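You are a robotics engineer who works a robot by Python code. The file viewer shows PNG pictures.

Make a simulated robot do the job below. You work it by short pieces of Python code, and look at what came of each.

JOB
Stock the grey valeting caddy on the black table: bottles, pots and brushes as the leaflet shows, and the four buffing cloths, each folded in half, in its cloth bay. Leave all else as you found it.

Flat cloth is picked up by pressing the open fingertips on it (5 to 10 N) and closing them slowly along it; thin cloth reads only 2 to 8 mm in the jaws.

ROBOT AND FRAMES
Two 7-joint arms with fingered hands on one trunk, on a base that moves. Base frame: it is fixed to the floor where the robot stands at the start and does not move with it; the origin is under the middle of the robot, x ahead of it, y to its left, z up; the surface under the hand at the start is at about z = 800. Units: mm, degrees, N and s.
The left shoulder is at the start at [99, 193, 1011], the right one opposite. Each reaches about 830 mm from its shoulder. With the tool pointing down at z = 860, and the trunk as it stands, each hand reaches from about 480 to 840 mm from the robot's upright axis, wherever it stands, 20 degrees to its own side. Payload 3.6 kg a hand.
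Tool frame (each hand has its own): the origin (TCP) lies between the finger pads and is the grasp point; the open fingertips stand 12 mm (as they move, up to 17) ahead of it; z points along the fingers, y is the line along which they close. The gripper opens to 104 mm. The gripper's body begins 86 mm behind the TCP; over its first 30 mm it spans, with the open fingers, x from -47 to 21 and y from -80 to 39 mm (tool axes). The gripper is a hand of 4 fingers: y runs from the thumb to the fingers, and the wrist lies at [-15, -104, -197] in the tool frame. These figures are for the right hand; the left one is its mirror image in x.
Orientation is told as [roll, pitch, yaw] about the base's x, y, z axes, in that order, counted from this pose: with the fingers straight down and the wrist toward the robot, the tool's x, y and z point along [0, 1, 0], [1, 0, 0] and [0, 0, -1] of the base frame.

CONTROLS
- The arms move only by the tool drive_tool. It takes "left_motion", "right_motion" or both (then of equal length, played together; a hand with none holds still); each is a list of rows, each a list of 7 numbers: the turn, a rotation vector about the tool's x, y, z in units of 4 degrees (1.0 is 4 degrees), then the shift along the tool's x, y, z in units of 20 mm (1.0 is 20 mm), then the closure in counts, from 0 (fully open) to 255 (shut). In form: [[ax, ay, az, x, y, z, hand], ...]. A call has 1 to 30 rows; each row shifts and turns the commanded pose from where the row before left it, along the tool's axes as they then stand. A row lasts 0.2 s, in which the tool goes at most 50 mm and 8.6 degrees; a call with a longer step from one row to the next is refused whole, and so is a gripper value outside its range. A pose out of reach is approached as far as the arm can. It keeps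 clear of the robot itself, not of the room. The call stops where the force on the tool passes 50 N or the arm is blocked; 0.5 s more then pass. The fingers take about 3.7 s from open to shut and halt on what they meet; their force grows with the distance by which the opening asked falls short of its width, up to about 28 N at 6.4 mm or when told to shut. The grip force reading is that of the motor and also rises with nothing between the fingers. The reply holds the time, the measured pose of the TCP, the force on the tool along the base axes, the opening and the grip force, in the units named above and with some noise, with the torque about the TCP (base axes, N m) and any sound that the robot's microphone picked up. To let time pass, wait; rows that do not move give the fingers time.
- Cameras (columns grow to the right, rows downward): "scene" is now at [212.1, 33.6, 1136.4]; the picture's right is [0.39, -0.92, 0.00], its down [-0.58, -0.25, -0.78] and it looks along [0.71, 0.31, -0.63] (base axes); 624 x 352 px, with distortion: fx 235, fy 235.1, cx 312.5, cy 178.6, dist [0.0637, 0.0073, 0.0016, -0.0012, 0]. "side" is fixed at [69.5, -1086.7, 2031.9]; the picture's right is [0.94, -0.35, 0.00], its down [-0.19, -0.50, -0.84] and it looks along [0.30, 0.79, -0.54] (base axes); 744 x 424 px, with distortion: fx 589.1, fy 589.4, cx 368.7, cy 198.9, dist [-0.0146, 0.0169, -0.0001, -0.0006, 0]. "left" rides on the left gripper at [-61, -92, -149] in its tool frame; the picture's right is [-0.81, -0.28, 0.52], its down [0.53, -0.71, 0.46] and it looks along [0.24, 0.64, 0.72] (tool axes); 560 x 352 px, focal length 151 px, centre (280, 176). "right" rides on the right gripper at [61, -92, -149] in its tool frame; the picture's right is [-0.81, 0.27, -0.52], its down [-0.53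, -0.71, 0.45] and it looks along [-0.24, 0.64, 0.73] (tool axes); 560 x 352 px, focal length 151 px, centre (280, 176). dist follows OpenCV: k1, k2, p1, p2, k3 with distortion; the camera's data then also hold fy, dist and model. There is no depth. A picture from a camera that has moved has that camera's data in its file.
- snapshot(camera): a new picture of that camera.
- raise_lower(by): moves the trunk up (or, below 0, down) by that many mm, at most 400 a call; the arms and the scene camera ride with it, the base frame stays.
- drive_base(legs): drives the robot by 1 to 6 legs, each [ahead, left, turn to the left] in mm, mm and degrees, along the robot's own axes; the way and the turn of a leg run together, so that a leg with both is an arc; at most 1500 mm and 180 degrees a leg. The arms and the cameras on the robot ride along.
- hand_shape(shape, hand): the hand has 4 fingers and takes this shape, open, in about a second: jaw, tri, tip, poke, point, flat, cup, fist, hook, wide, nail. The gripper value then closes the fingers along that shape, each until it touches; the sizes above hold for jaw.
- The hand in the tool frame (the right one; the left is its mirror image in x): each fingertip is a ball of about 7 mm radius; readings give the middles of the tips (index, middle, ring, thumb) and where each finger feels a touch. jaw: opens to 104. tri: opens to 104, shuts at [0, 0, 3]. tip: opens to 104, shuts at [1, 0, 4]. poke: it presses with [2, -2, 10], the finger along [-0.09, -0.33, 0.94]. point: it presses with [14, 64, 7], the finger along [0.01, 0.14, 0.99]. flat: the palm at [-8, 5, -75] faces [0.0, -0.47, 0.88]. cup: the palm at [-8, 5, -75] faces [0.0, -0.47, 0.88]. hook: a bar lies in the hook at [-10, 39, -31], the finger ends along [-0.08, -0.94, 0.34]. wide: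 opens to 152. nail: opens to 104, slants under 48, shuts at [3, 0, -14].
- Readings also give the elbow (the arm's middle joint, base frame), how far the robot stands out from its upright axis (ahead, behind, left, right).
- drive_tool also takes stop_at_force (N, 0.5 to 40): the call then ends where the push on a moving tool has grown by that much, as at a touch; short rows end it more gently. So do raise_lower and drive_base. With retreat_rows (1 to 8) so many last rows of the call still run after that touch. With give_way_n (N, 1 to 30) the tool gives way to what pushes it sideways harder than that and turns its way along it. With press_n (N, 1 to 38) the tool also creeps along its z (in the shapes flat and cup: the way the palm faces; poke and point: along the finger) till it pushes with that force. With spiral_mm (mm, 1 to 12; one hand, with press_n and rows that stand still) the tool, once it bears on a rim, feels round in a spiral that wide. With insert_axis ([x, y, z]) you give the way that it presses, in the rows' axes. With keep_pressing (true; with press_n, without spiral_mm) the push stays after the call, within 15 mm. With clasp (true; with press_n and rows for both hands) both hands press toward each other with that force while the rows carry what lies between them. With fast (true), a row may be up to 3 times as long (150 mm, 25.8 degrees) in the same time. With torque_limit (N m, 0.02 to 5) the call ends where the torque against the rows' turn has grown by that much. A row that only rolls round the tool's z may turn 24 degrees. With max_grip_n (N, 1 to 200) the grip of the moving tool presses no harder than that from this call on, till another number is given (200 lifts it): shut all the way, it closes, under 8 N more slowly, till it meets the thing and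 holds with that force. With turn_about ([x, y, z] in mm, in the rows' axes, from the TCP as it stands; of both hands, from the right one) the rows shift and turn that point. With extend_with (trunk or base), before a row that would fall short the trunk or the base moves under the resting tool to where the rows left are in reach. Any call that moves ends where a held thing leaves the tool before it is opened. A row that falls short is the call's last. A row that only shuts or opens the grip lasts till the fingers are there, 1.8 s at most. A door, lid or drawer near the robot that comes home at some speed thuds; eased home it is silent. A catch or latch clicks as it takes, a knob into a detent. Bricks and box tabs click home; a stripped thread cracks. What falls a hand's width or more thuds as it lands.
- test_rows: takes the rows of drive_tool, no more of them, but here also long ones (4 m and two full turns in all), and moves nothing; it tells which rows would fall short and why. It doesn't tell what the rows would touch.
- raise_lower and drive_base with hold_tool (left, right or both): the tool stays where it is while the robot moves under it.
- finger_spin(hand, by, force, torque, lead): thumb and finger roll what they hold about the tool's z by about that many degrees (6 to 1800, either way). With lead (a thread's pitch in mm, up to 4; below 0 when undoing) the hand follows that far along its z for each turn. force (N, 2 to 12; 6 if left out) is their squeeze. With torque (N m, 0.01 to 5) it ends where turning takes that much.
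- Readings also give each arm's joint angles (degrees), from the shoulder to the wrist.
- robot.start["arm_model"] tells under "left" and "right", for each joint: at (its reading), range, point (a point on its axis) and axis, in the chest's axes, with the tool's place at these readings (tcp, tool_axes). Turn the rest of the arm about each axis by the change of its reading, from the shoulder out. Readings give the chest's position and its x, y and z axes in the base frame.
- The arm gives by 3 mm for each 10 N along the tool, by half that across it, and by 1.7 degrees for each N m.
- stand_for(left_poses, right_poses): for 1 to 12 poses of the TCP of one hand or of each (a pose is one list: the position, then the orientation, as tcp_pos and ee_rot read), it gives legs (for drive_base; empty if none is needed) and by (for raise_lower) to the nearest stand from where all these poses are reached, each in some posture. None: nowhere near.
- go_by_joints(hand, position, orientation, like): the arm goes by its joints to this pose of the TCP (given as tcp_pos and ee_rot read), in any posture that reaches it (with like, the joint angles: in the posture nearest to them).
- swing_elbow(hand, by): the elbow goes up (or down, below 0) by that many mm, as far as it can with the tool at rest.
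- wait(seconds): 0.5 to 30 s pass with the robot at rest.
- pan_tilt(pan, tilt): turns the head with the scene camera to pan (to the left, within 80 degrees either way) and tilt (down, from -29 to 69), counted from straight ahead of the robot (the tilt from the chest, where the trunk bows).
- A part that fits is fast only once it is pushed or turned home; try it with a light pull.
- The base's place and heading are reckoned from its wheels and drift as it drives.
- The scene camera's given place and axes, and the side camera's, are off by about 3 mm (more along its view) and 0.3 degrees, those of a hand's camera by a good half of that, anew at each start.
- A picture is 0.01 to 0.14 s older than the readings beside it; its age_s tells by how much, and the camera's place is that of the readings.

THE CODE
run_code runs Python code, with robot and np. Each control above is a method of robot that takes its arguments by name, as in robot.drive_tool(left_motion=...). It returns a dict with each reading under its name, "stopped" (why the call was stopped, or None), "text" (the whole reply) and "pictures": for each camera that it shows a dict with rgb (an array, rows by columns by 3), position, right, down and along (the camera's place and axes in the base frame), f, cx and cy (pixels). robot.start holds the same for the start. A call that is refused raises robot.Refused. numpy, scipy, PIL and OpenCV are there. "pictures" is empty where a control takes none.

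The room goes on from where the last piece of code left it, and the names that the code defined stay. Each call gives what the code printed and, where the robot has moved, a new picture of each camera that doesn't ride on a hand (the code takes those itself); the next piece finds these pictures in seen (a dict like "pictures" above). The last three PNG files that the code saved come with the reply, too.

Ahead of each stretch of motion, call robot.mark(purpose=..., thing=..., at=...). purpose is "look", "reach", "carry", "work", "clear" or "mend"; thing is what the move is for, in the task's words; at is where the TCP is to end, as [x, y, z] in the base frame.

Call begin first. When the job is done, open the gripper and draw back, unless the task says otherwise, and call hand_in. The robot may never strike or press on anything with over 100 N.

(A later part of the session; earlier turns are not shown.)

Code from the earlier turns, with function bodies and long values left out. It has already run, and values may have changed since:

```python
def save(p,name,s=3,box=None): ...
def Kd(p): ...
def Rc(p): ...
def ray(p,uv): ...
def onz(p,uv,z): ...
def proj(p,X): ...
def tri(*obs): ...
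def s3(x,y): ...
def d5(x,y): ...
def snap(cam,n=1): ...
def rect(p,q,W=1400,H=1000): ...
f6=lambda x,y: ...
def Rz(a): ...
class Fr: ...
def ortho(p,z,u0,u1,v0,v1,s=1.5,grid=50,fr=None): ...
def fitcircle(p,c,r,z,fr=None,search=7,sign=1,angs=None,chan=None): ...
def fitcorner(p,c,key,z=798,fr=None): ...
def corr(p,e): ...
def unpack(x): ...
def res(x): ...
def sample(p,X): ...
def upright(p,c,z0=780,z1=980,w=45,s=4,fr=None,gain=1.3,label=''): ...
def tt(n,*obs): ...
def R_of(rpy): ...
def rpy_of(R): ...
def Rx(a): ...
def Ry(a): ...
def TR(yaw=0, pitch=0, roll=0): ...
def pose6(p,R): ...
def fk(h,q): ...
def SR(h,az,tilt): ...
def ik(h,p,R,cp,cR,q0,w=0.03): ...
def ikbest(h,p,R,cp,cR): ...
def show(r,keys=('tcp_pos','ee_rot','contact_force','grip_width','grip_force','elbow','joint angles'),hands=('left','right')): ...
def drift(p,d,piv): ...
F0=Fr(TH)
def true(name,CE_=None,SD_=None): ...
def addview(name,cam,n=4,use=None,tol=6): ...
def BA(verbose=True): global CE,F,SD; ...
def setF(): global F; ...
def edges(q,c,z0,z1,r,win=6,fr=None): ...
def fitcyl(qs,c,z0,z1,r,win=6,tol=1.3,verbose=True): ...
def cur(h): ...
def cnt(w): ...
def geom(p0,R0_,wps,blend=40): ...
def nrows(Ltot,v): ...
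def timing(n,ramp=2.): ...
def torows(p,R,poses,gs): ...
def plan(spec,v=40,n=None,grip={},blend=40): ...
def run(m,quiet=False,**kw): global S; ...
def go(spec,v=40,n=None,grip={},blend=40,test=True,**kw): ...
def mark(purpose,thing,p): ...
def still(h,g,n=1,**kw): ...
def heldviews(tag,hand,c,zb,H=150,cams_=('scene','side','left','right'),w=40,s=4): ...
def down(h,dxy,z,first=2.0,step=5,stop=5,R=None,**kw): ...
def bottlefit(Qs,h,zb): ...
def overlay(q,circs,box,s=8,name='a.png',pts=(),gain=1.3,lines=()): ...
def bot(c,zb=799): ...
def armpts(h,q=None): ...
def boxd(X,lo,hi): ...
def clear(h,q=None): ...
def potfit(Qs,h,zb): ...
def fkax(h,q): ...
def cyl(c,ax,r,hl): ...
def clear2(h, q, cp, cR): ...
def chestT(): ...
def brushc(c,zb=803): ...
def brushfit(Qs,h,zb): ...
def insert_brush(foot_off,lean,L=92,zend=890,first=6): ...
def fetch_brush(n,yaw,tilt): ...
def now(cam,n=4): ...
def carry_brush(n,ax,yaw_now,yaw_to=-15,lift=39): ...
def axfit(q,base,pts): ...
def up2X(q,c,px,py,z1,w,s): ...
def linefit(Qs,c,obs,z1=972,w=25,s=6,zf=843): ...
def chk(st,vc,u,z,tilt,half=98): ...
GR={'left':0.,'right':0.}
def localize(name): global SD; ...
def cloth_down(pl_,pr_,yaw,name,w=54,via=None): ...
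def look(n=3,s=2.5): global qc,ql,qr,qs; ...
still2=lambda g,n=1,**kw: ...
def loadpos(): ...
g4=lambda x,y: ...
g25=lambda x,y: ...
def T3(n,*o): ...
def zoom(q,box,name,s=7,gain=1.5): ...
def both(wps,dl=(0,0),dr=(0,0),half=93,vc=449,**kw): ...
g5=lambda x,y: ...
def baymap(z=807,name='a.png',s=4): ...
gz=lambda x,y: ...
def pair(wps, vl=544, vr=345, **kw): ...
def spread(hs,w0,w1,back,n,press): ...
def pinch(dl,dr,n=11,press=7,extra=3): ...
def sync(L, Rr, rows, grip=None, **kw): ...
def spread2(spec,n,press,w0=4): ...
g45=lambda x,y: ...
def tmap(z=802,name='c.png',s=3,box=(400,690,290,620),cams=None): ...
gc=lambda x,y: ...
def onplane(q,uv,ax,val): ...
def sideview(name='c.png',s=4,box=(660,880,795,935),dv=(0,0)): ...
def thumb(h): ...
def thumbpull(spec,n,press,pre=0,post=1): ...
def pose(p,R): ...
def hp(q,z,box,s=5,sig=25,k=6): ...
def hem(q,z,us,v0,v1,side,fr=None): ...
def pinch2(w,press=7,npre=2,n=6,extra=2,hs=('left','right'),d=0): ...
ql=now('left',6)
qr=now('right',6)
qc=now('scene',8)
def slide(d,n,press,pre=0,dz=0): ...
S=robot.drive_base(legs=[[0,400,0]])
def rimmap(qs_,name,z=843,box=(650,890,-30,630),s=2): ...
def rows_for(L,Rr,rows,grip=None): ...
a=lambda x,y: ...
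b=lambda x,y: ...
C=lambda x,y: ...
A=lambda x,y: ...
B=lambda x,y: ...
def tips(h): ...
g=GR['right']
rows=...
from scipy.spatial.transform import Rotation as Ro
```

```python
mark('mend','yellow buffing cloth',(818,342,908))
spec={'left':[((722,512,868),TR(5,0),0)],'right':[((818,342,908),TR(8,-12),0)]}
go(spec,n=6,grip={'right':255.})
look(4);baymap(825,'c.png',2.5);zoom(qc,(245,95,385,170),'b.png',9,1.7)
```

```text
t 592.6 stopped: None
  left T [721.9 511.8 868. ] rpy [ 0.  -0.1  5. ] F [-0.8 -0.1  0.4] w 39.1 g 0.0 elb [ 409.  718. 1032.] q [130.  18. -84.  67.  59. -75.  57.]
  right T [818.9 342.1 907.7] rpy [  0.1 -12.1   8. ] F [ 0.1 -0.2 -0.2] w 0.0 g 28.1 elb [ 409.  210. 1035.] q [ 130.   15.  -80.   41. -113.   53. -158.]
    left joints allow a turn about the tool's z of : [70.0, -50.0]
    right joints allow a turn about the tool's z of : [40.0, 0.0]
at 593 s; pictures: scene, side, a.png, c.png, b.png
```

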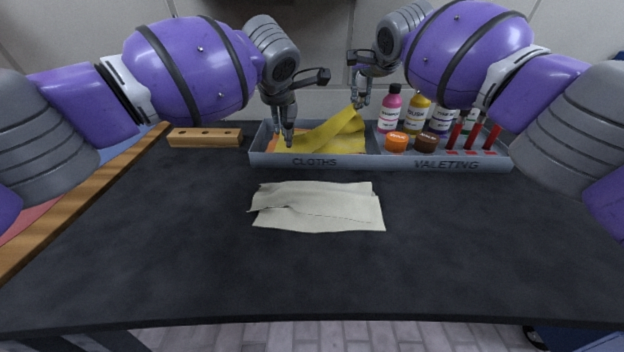

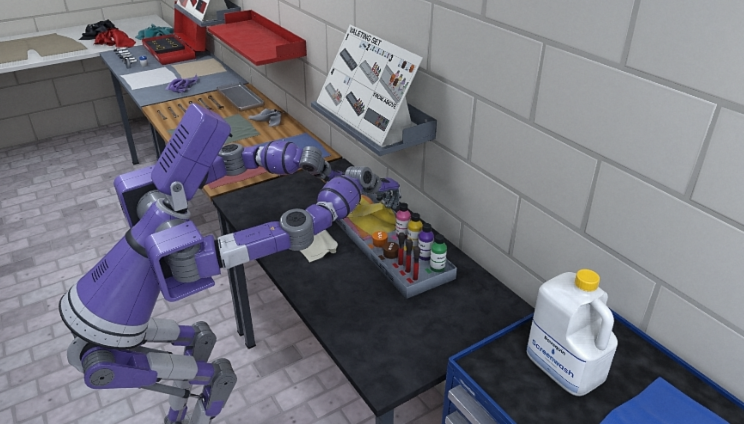

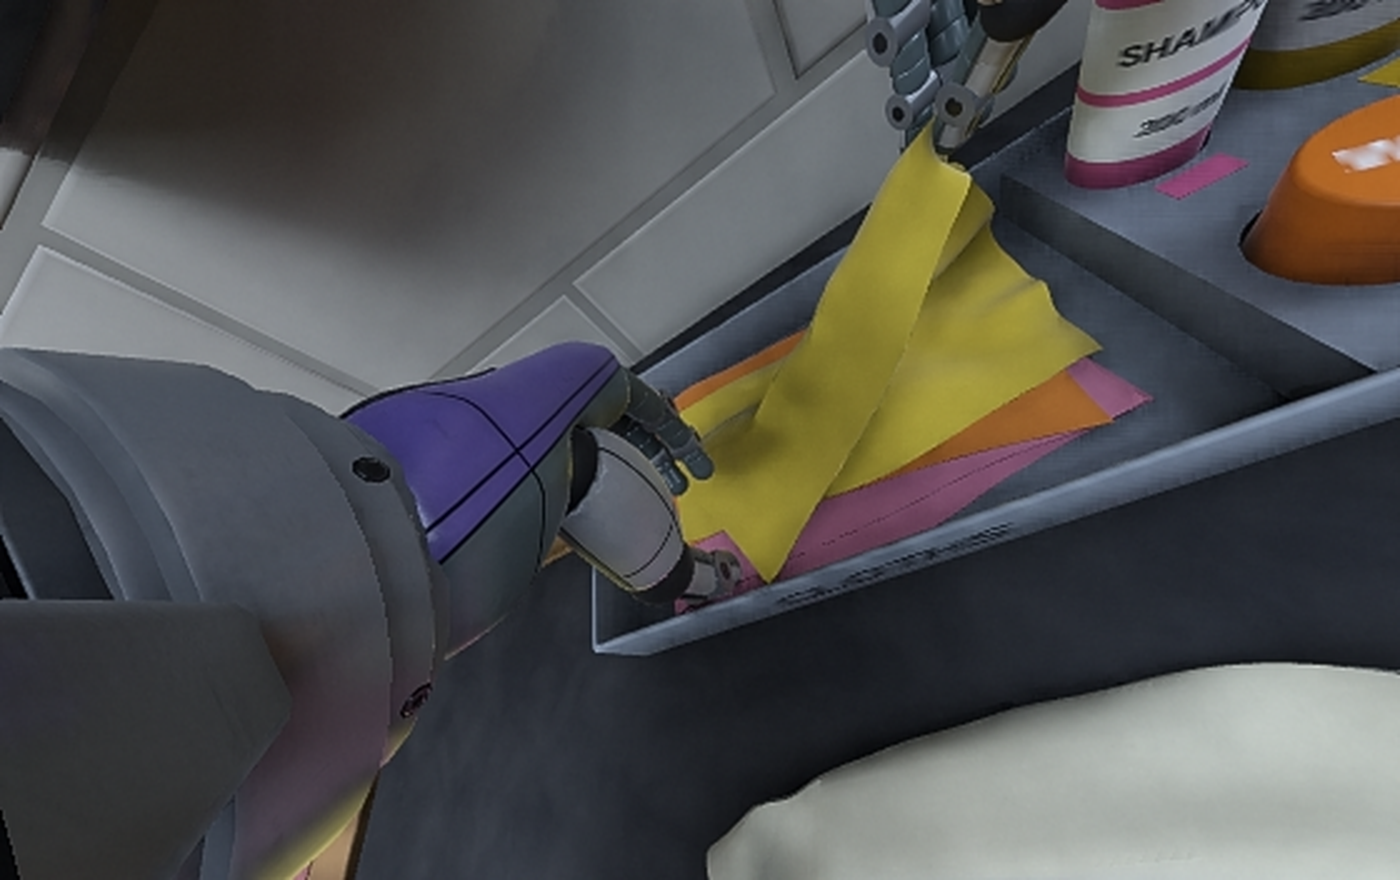

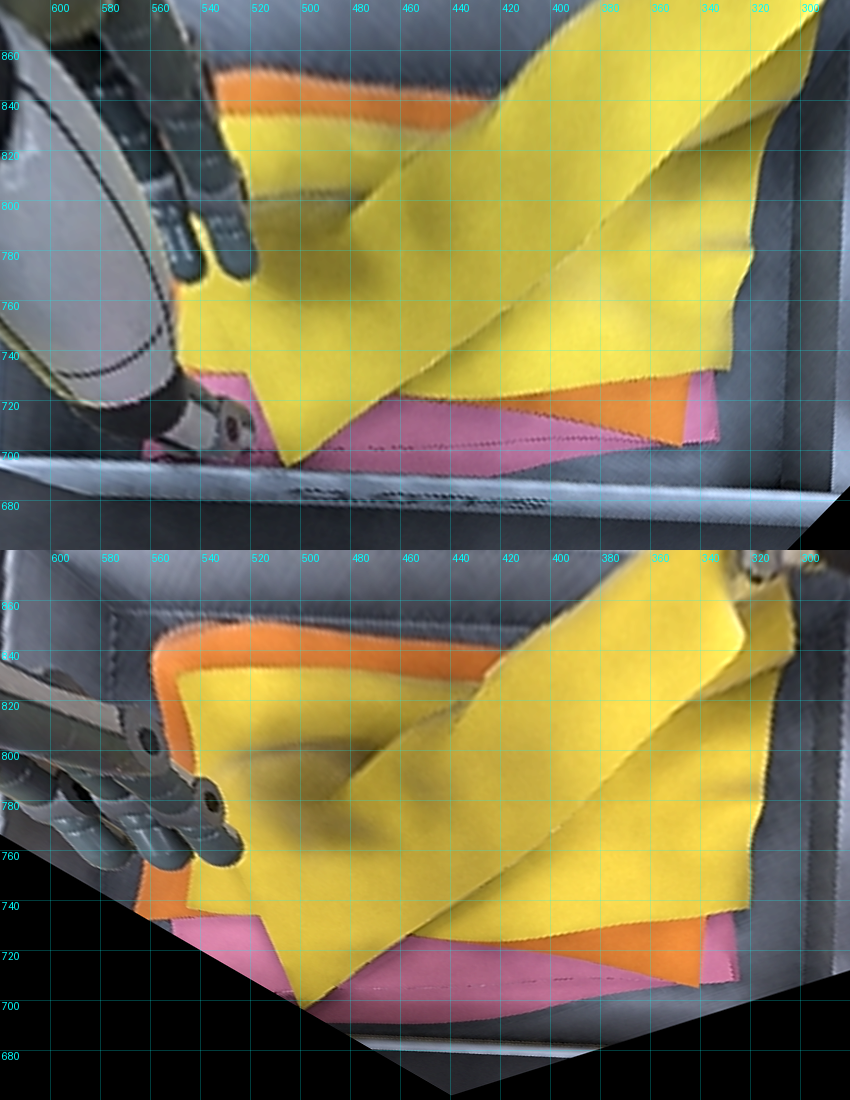

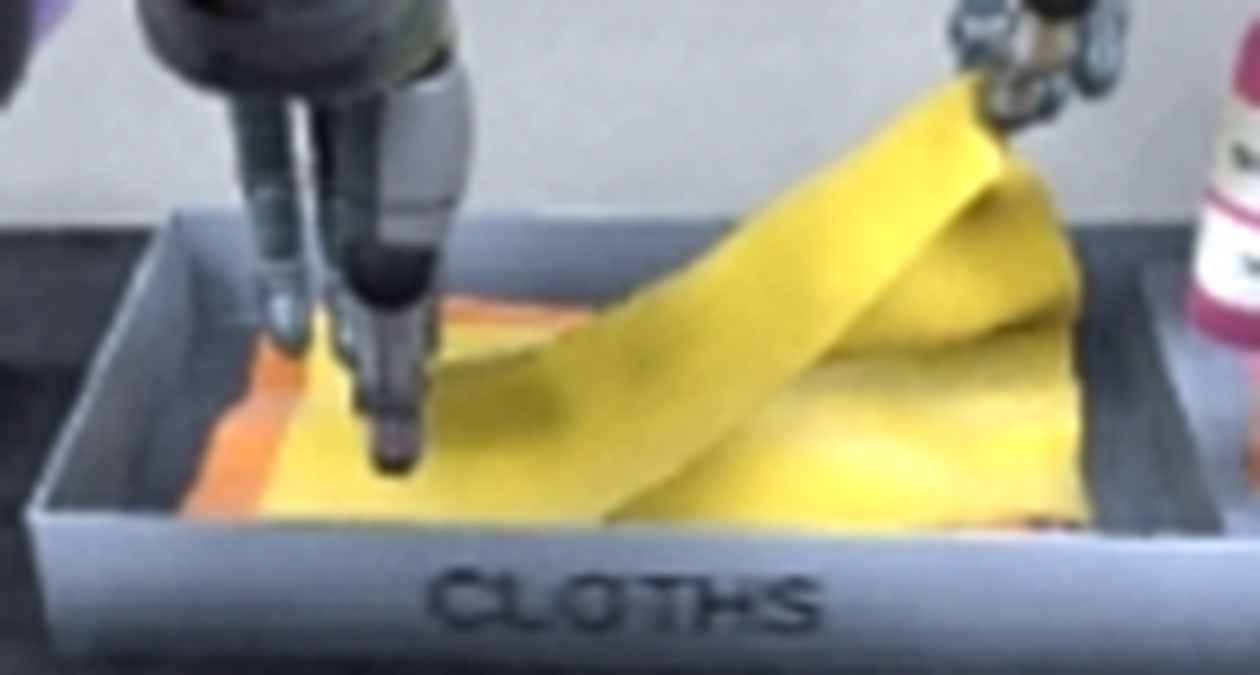

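```python
def match(q1,P1,q2,P2):
    # for each point of polyline P1 find the point of polyline P2 with the least ray miss
    P2=np.array(P2,float);s=np.linspace(0,len(P2)-1,120);Q=np.stack([np.interp(s,np.arange(len(P2)),P2[:,k]) for k in(0,1)],1)
    for p in P1:
        best=min(((sum(np.linalg.norm(e) for e in r[1]),tuple(F0.t(r[0]).round(0))) for r in (tri((q1,p),(q2,tuple(x))) for x in Q)))
        print(np.round(best[0],2),best[1])
sc=lambda x,y:(245+x/9-.5,95+y/9-.5);hl=lambda x,y:(x/2.5-.5,y/2.5-.5)
match(qc,[sc(*p) for p in[(450,368),(500,358),(545,345),(585,324),(620,303),(690,262),(760,210)]],ql,[hl(*p) for p in[(735,455),(756,422),(780,375),(808,330),(828,280),(870,207),(925,128)]])
zoom(ql,(250,100,400,250),'a.png',7,1.9);zoom(qr,(20,150,290,300),'b.png',5,1.9)
```

```text
3.54 (np.float64(761.0), np.float64(498.0), np.float64(845.0))
0.2 (np.float64(761.0), np.float64(487.0), np.float64(849.0))
0.2 (np.float64(773.0), np.float64(474.0), np.float64(847.0))
0.1 (np.float64(783.0), np.float64(463.0), np.float64(849.0))
0.1 (np.float64(788.0), np.float64(453.0), np.float64(853.0))
0.32 (np.float64(795.0), np.float64(432.0), np.float64(862.0))
0.0 (np.float64(806.0), np.float64(411.0), np.float64(873.0))
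at 593 s; pictures: a.png, b.png
```

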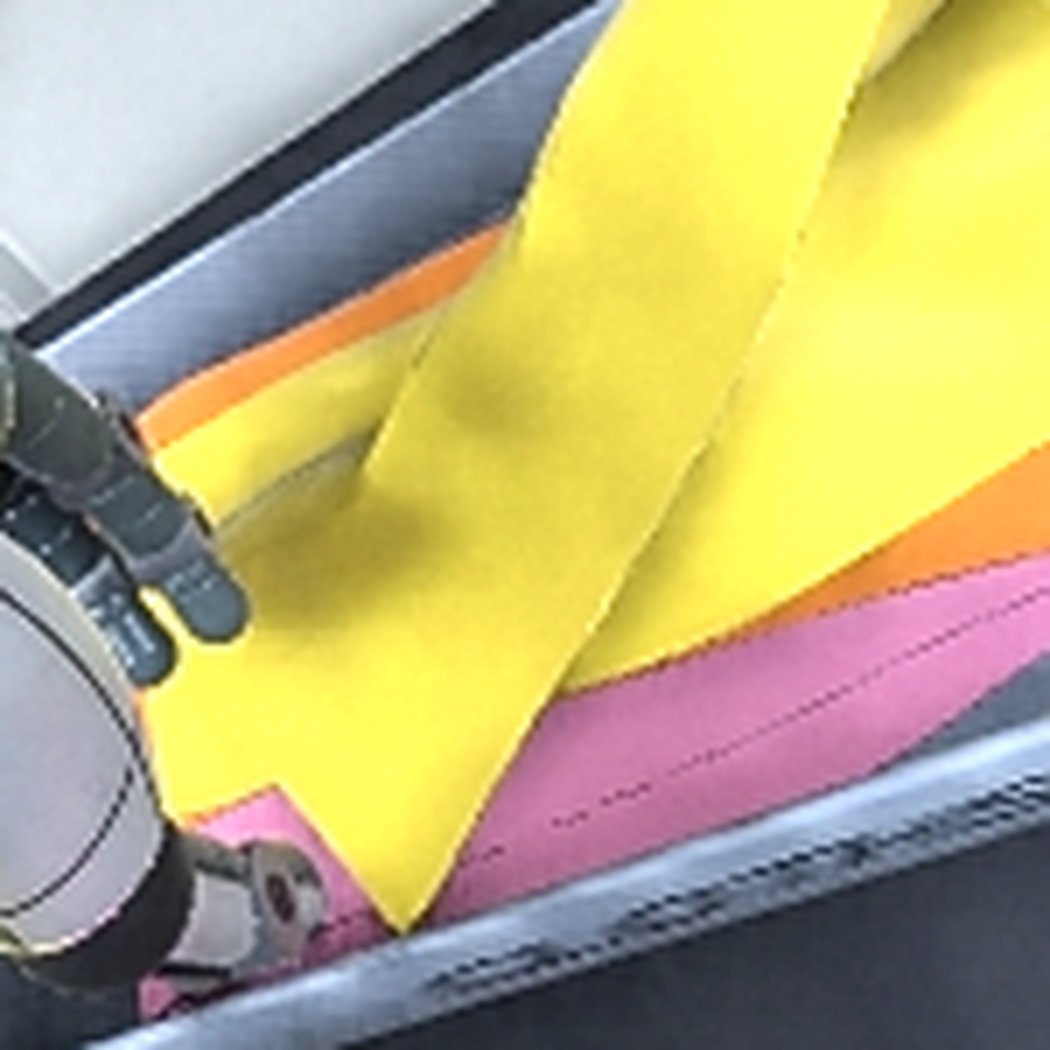

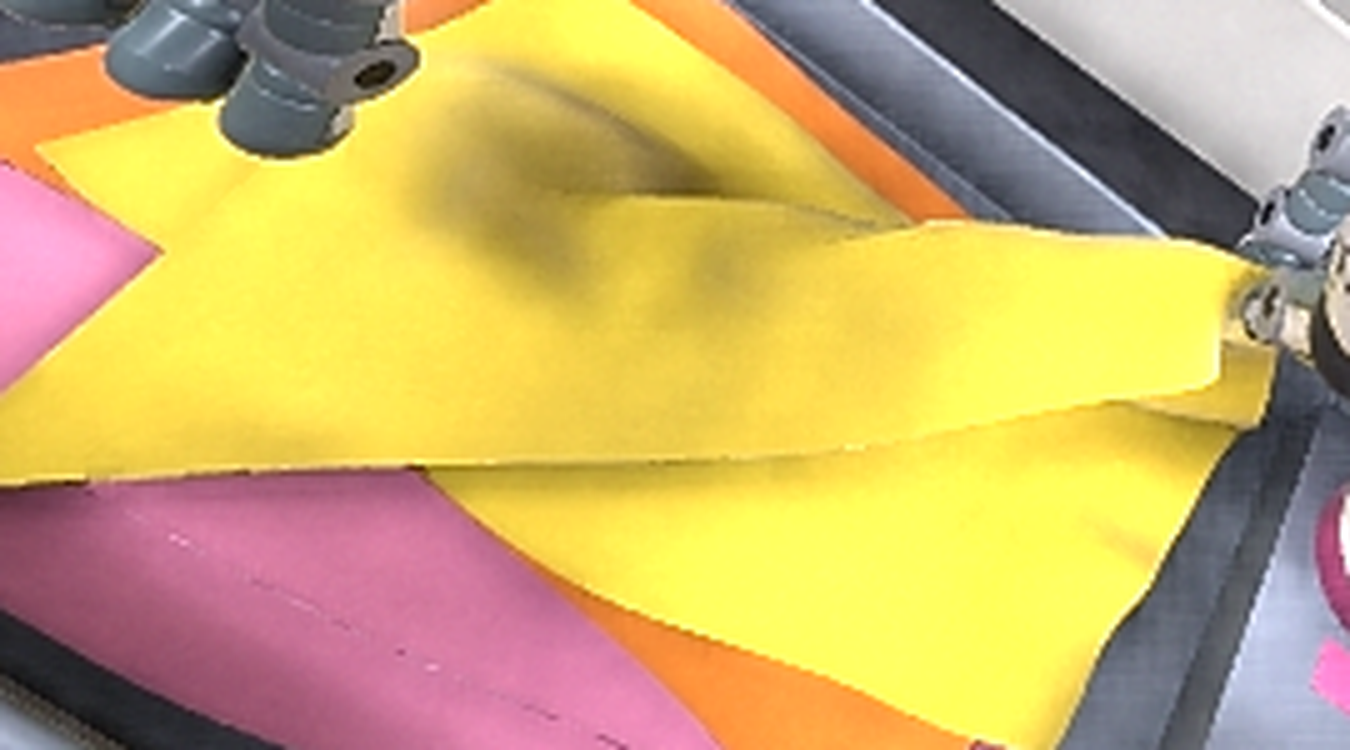

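```python
mark('mend','yellow buffing cloth',(773,474,835))
spec={'left':[((768,478,868),TR(8,0),20),((773,474,835),TR(8,0),0)]}
go(spec,n=7)
run({'left_motion':[[0,0,0,0,0,0,255.]]*2})
print(S['left_fingertips'])
look(3);zoom(ql,(230,110,400,260),'a.png',6.5,1.9);zoom(qr,(20,150,290,300),'b.png',5,1.9);zoom(qc,(245,95,385,170),'c.png',9,1.7)
```

```text
t 594.6 stopped: None
  left T [772.6 474.2 834.9] rpy [-0.1  0.   8.1] F [-0.9 -0.   0.5] w 39.1 g 0.0 elb [ 415.  617. 1017.] q [127.  -1. -84.  34.  58. -67.  48.]
    left joints allow a turn about the tool's z of : [40.0, -10.0]
t 597.1 stopped: None
  left T [772.5 474.2 835.1] rpy [-0.2 -0.1  8.1] F [-0.7 -0.3  0.9] w 0.0 g 27.8 elb [ 415.  617. 1018.] q [127.  -1. -84.  34.  58. -67.  48.]
    left_mean force : [-0.74, -0.26, 0.86]
    right_mean force : [-0.15, -0.05, -0.28]
    left joints allow a turn about the tool's z of : [40.0, -10.0]
[[-6.9, 4.1, 3.4], [12.6, 1.4, 4.2], [27.7, -0.3, 0.4], [-1.2, -10.0, 4.2]]
at 598 s; pictures: scene, side, a.png, b.png, c.png
```

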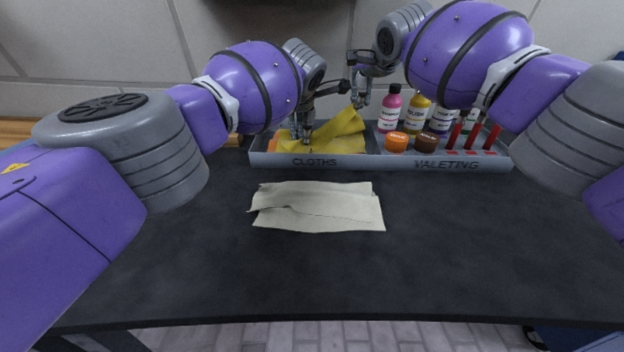

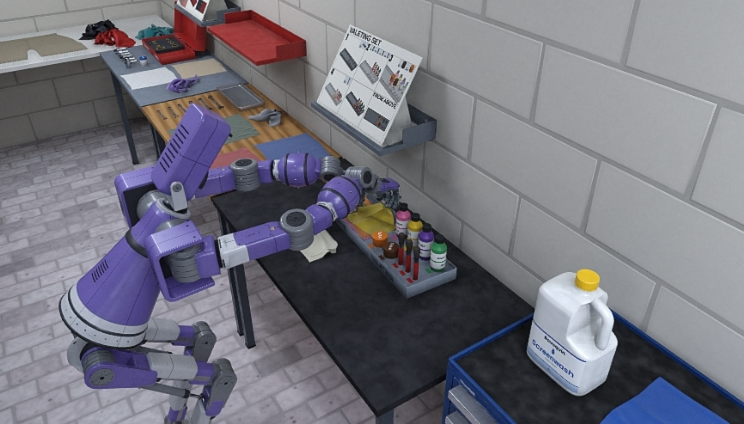

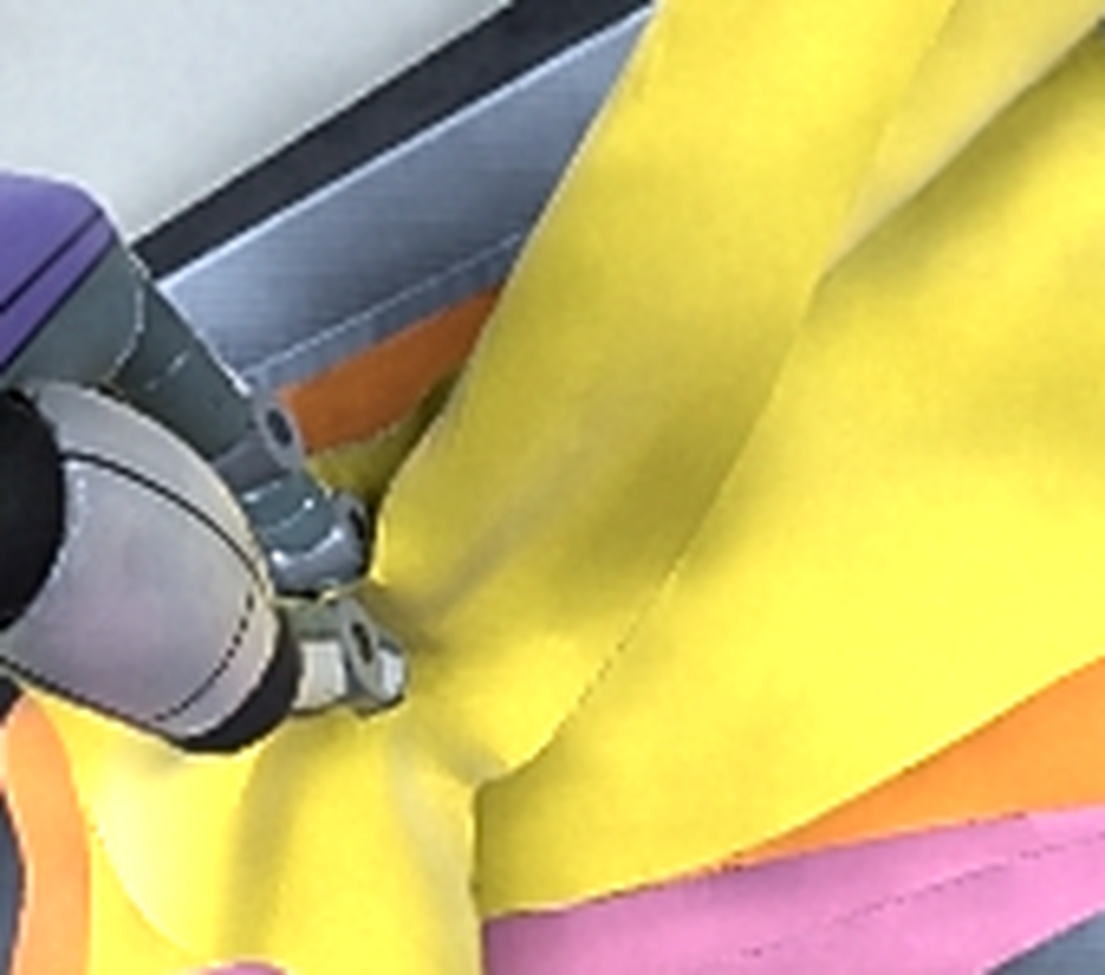

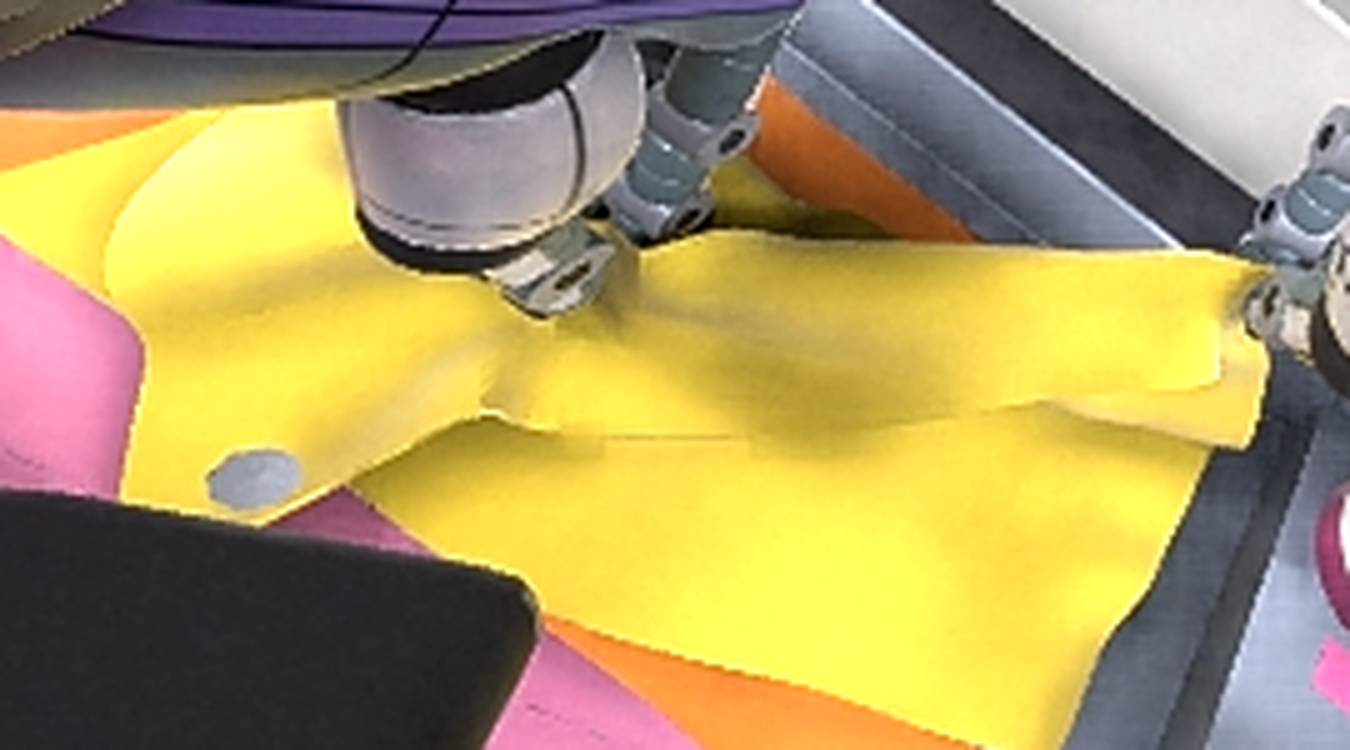

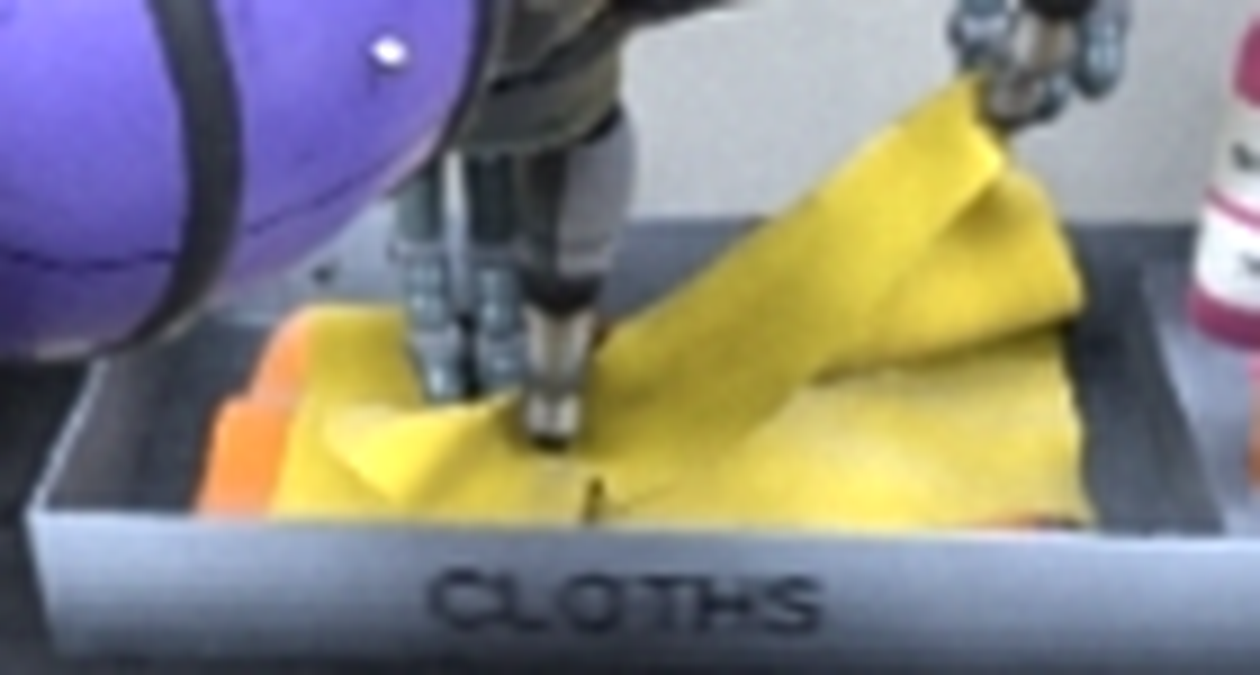

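```python
mark('mend','yellow buffing cloth',(775,328,858))
spec={'left':[((780,477,852),TR(3,-3),10),((776,484,860),TR(-10,-2),0)],'right':[((828,338,892),TR(6,-12),15),((775,328,858),TR(-3,-4),0)]}
go(spec,n=10,grip={'left':255.,'right':255.})
look(4);baymap(818,'c.png',2.5)
```

```text
t 599.9 stopped: None
  left T [776.6 483.7 860.2] rpy [  0.2  -1.7 -10.1] F [-0.8 -0.3  0.3] w 0.0 g 28.0 elb [ 417.  652. 1021.] q [127.   6. -78.  40.  64. -62.  27.]
  right T [774.5 327.4 858.1] rpy [ 0.  -4.  -2.9] F [-0.3 -0.3 -0.3] w 0.0 g 27.7 elb [ 403.  180. 1022.] q [ 128.   21.  -84.   56. -119.   63. -137.]
    left joints allow a turn about the tool's z of : [20.0, -30.0]
    right joints allow a turn about the tool's z of : [50.0, -20.0]
at 600 s; pictures: scene, side, a.png, b.png, c.png
```

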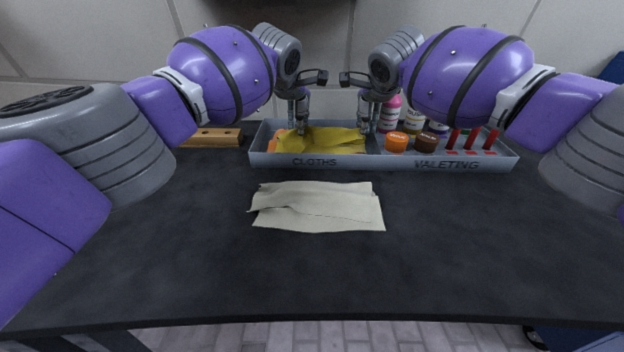

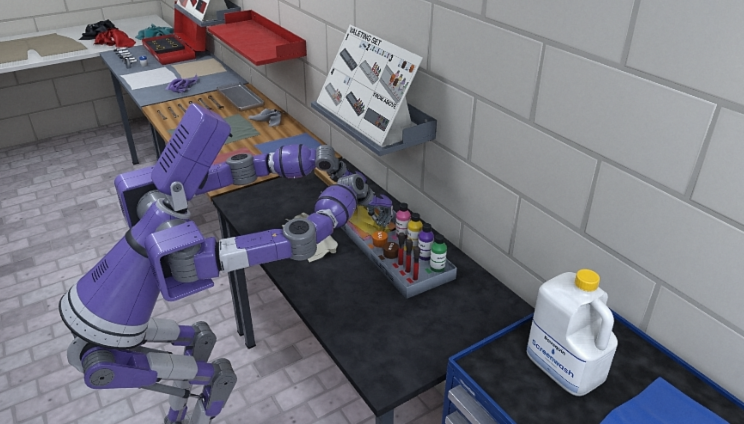

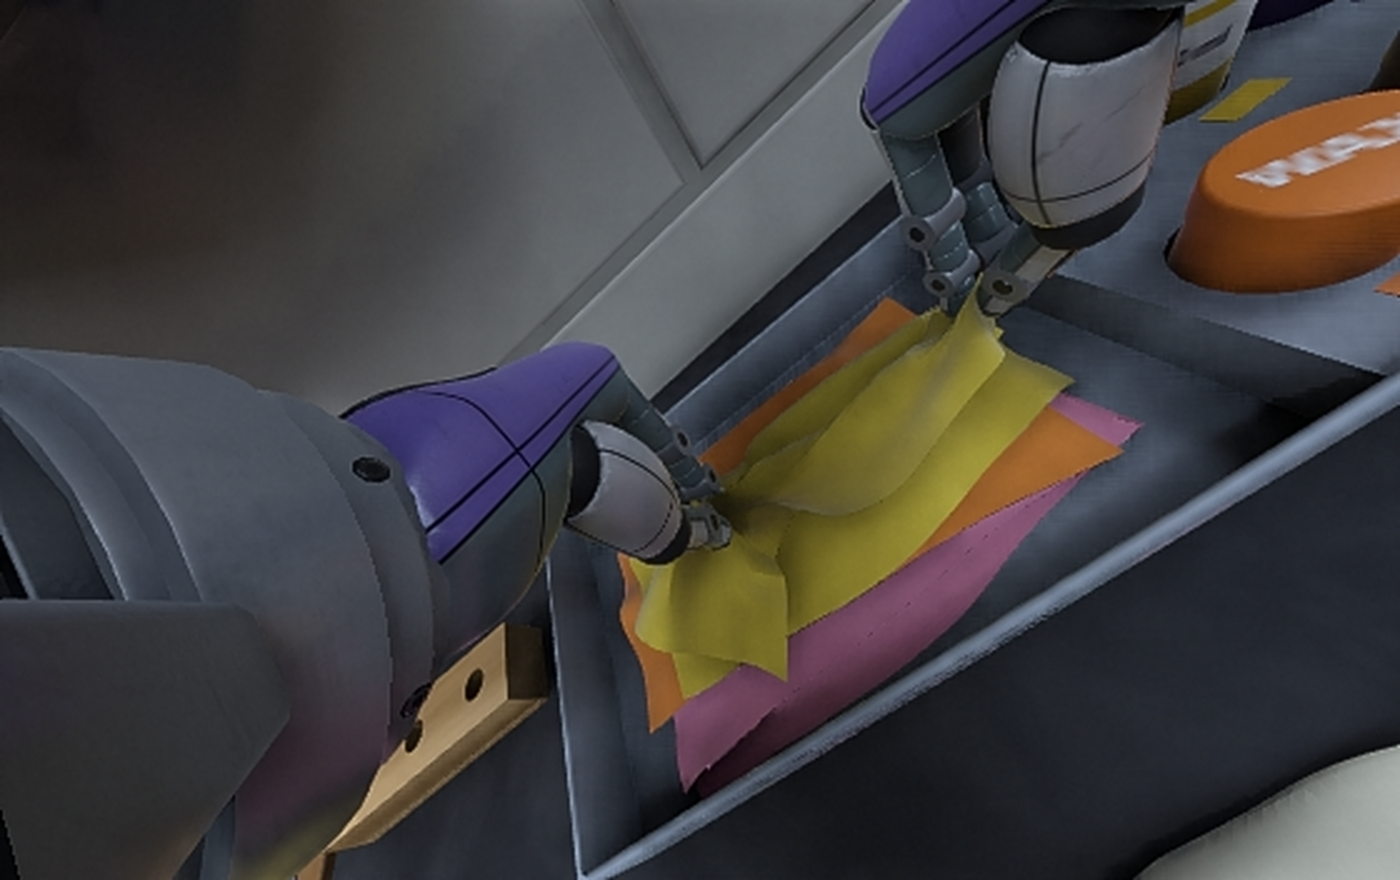

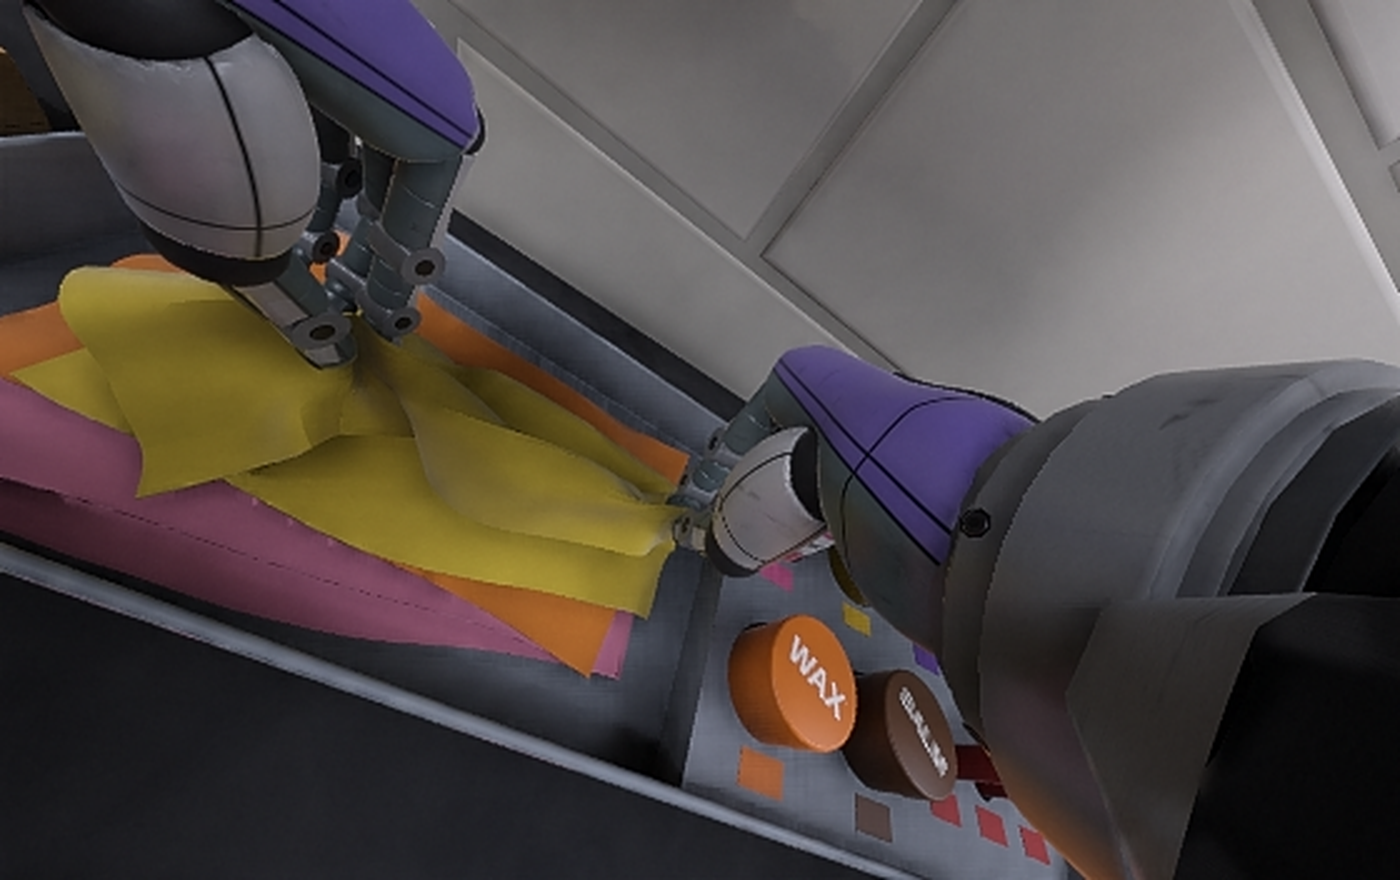

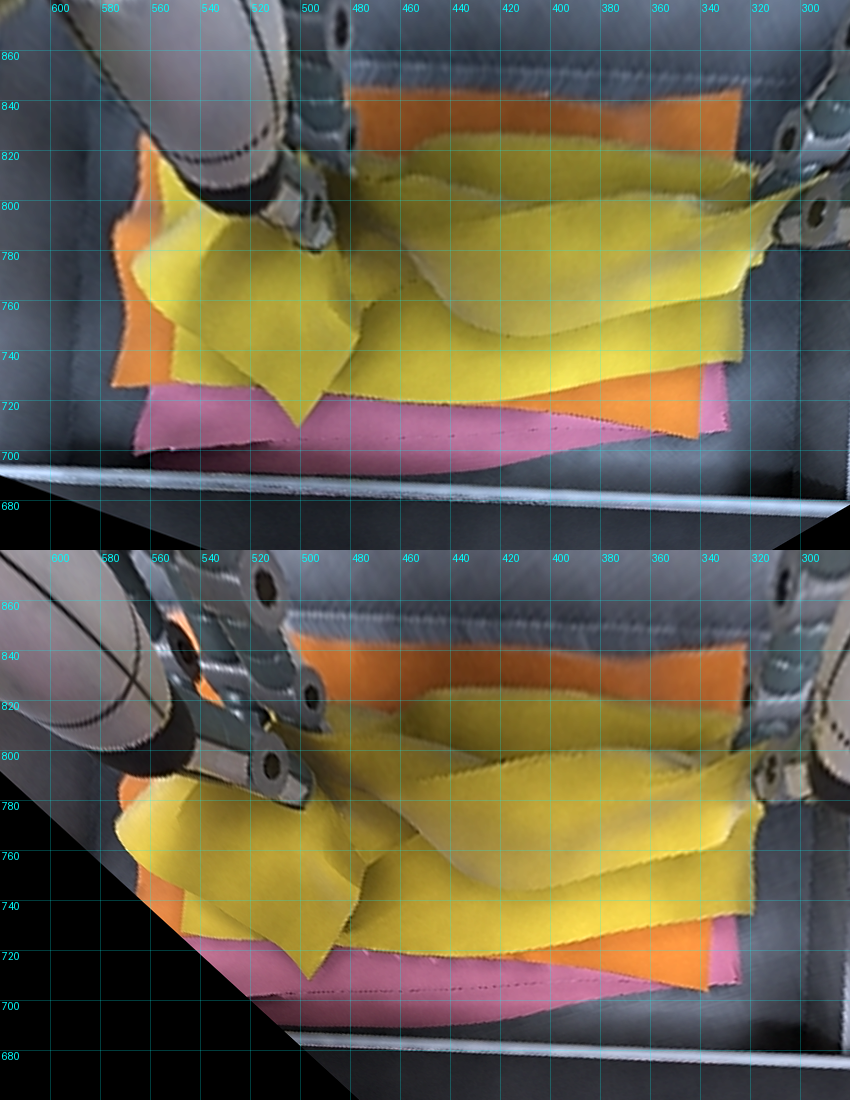

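```python
mark('mend','yellow buffing cloth',(515,678,905))
spec={'left':[((750,500,935),TR(-5,-2),40),((620,600,935),TR(0,0),60),((515,678,905),TR(0,0),0)],
      'right':[((738,334,930),TR(0,-3),40),((604,432,928),TR(0,0),60),((497,510,898),TR(0,0),0)]}
go(spec,n=16,grip={'left':255.,'right':255.})
look(4);tmap(801,'c.png',1.9,box=(420,800,420,820))
```

```text
t 603.7 stopped: None
  left T [514.7 677.6 904.6] rpy [-0.2  0.   0.2] F [-0.5 -0.4  0.2] w 0.0 g 28.1 elb [ 254.  926. 1031.] q [130.  67. -76. 127.  69. -84.  60.]
  right T [497.4 511.1 898.2] rpy [ 0.  -0.1 -0.2] F [-0.2 -0.1 -0.4] w 0.0 g 28.2 elb [ 406.  209. 1065.] q [ 136.   16.  -83.  113. -116.   99.  -86.]
    left joints allow a turn about the tool's z of : [210.0, -140.0]
    right joints allow a turn about the tool's z of : [40.0, -70.0]
at 604 s; pictures: scene, side, a.png, b.png, c.png
```

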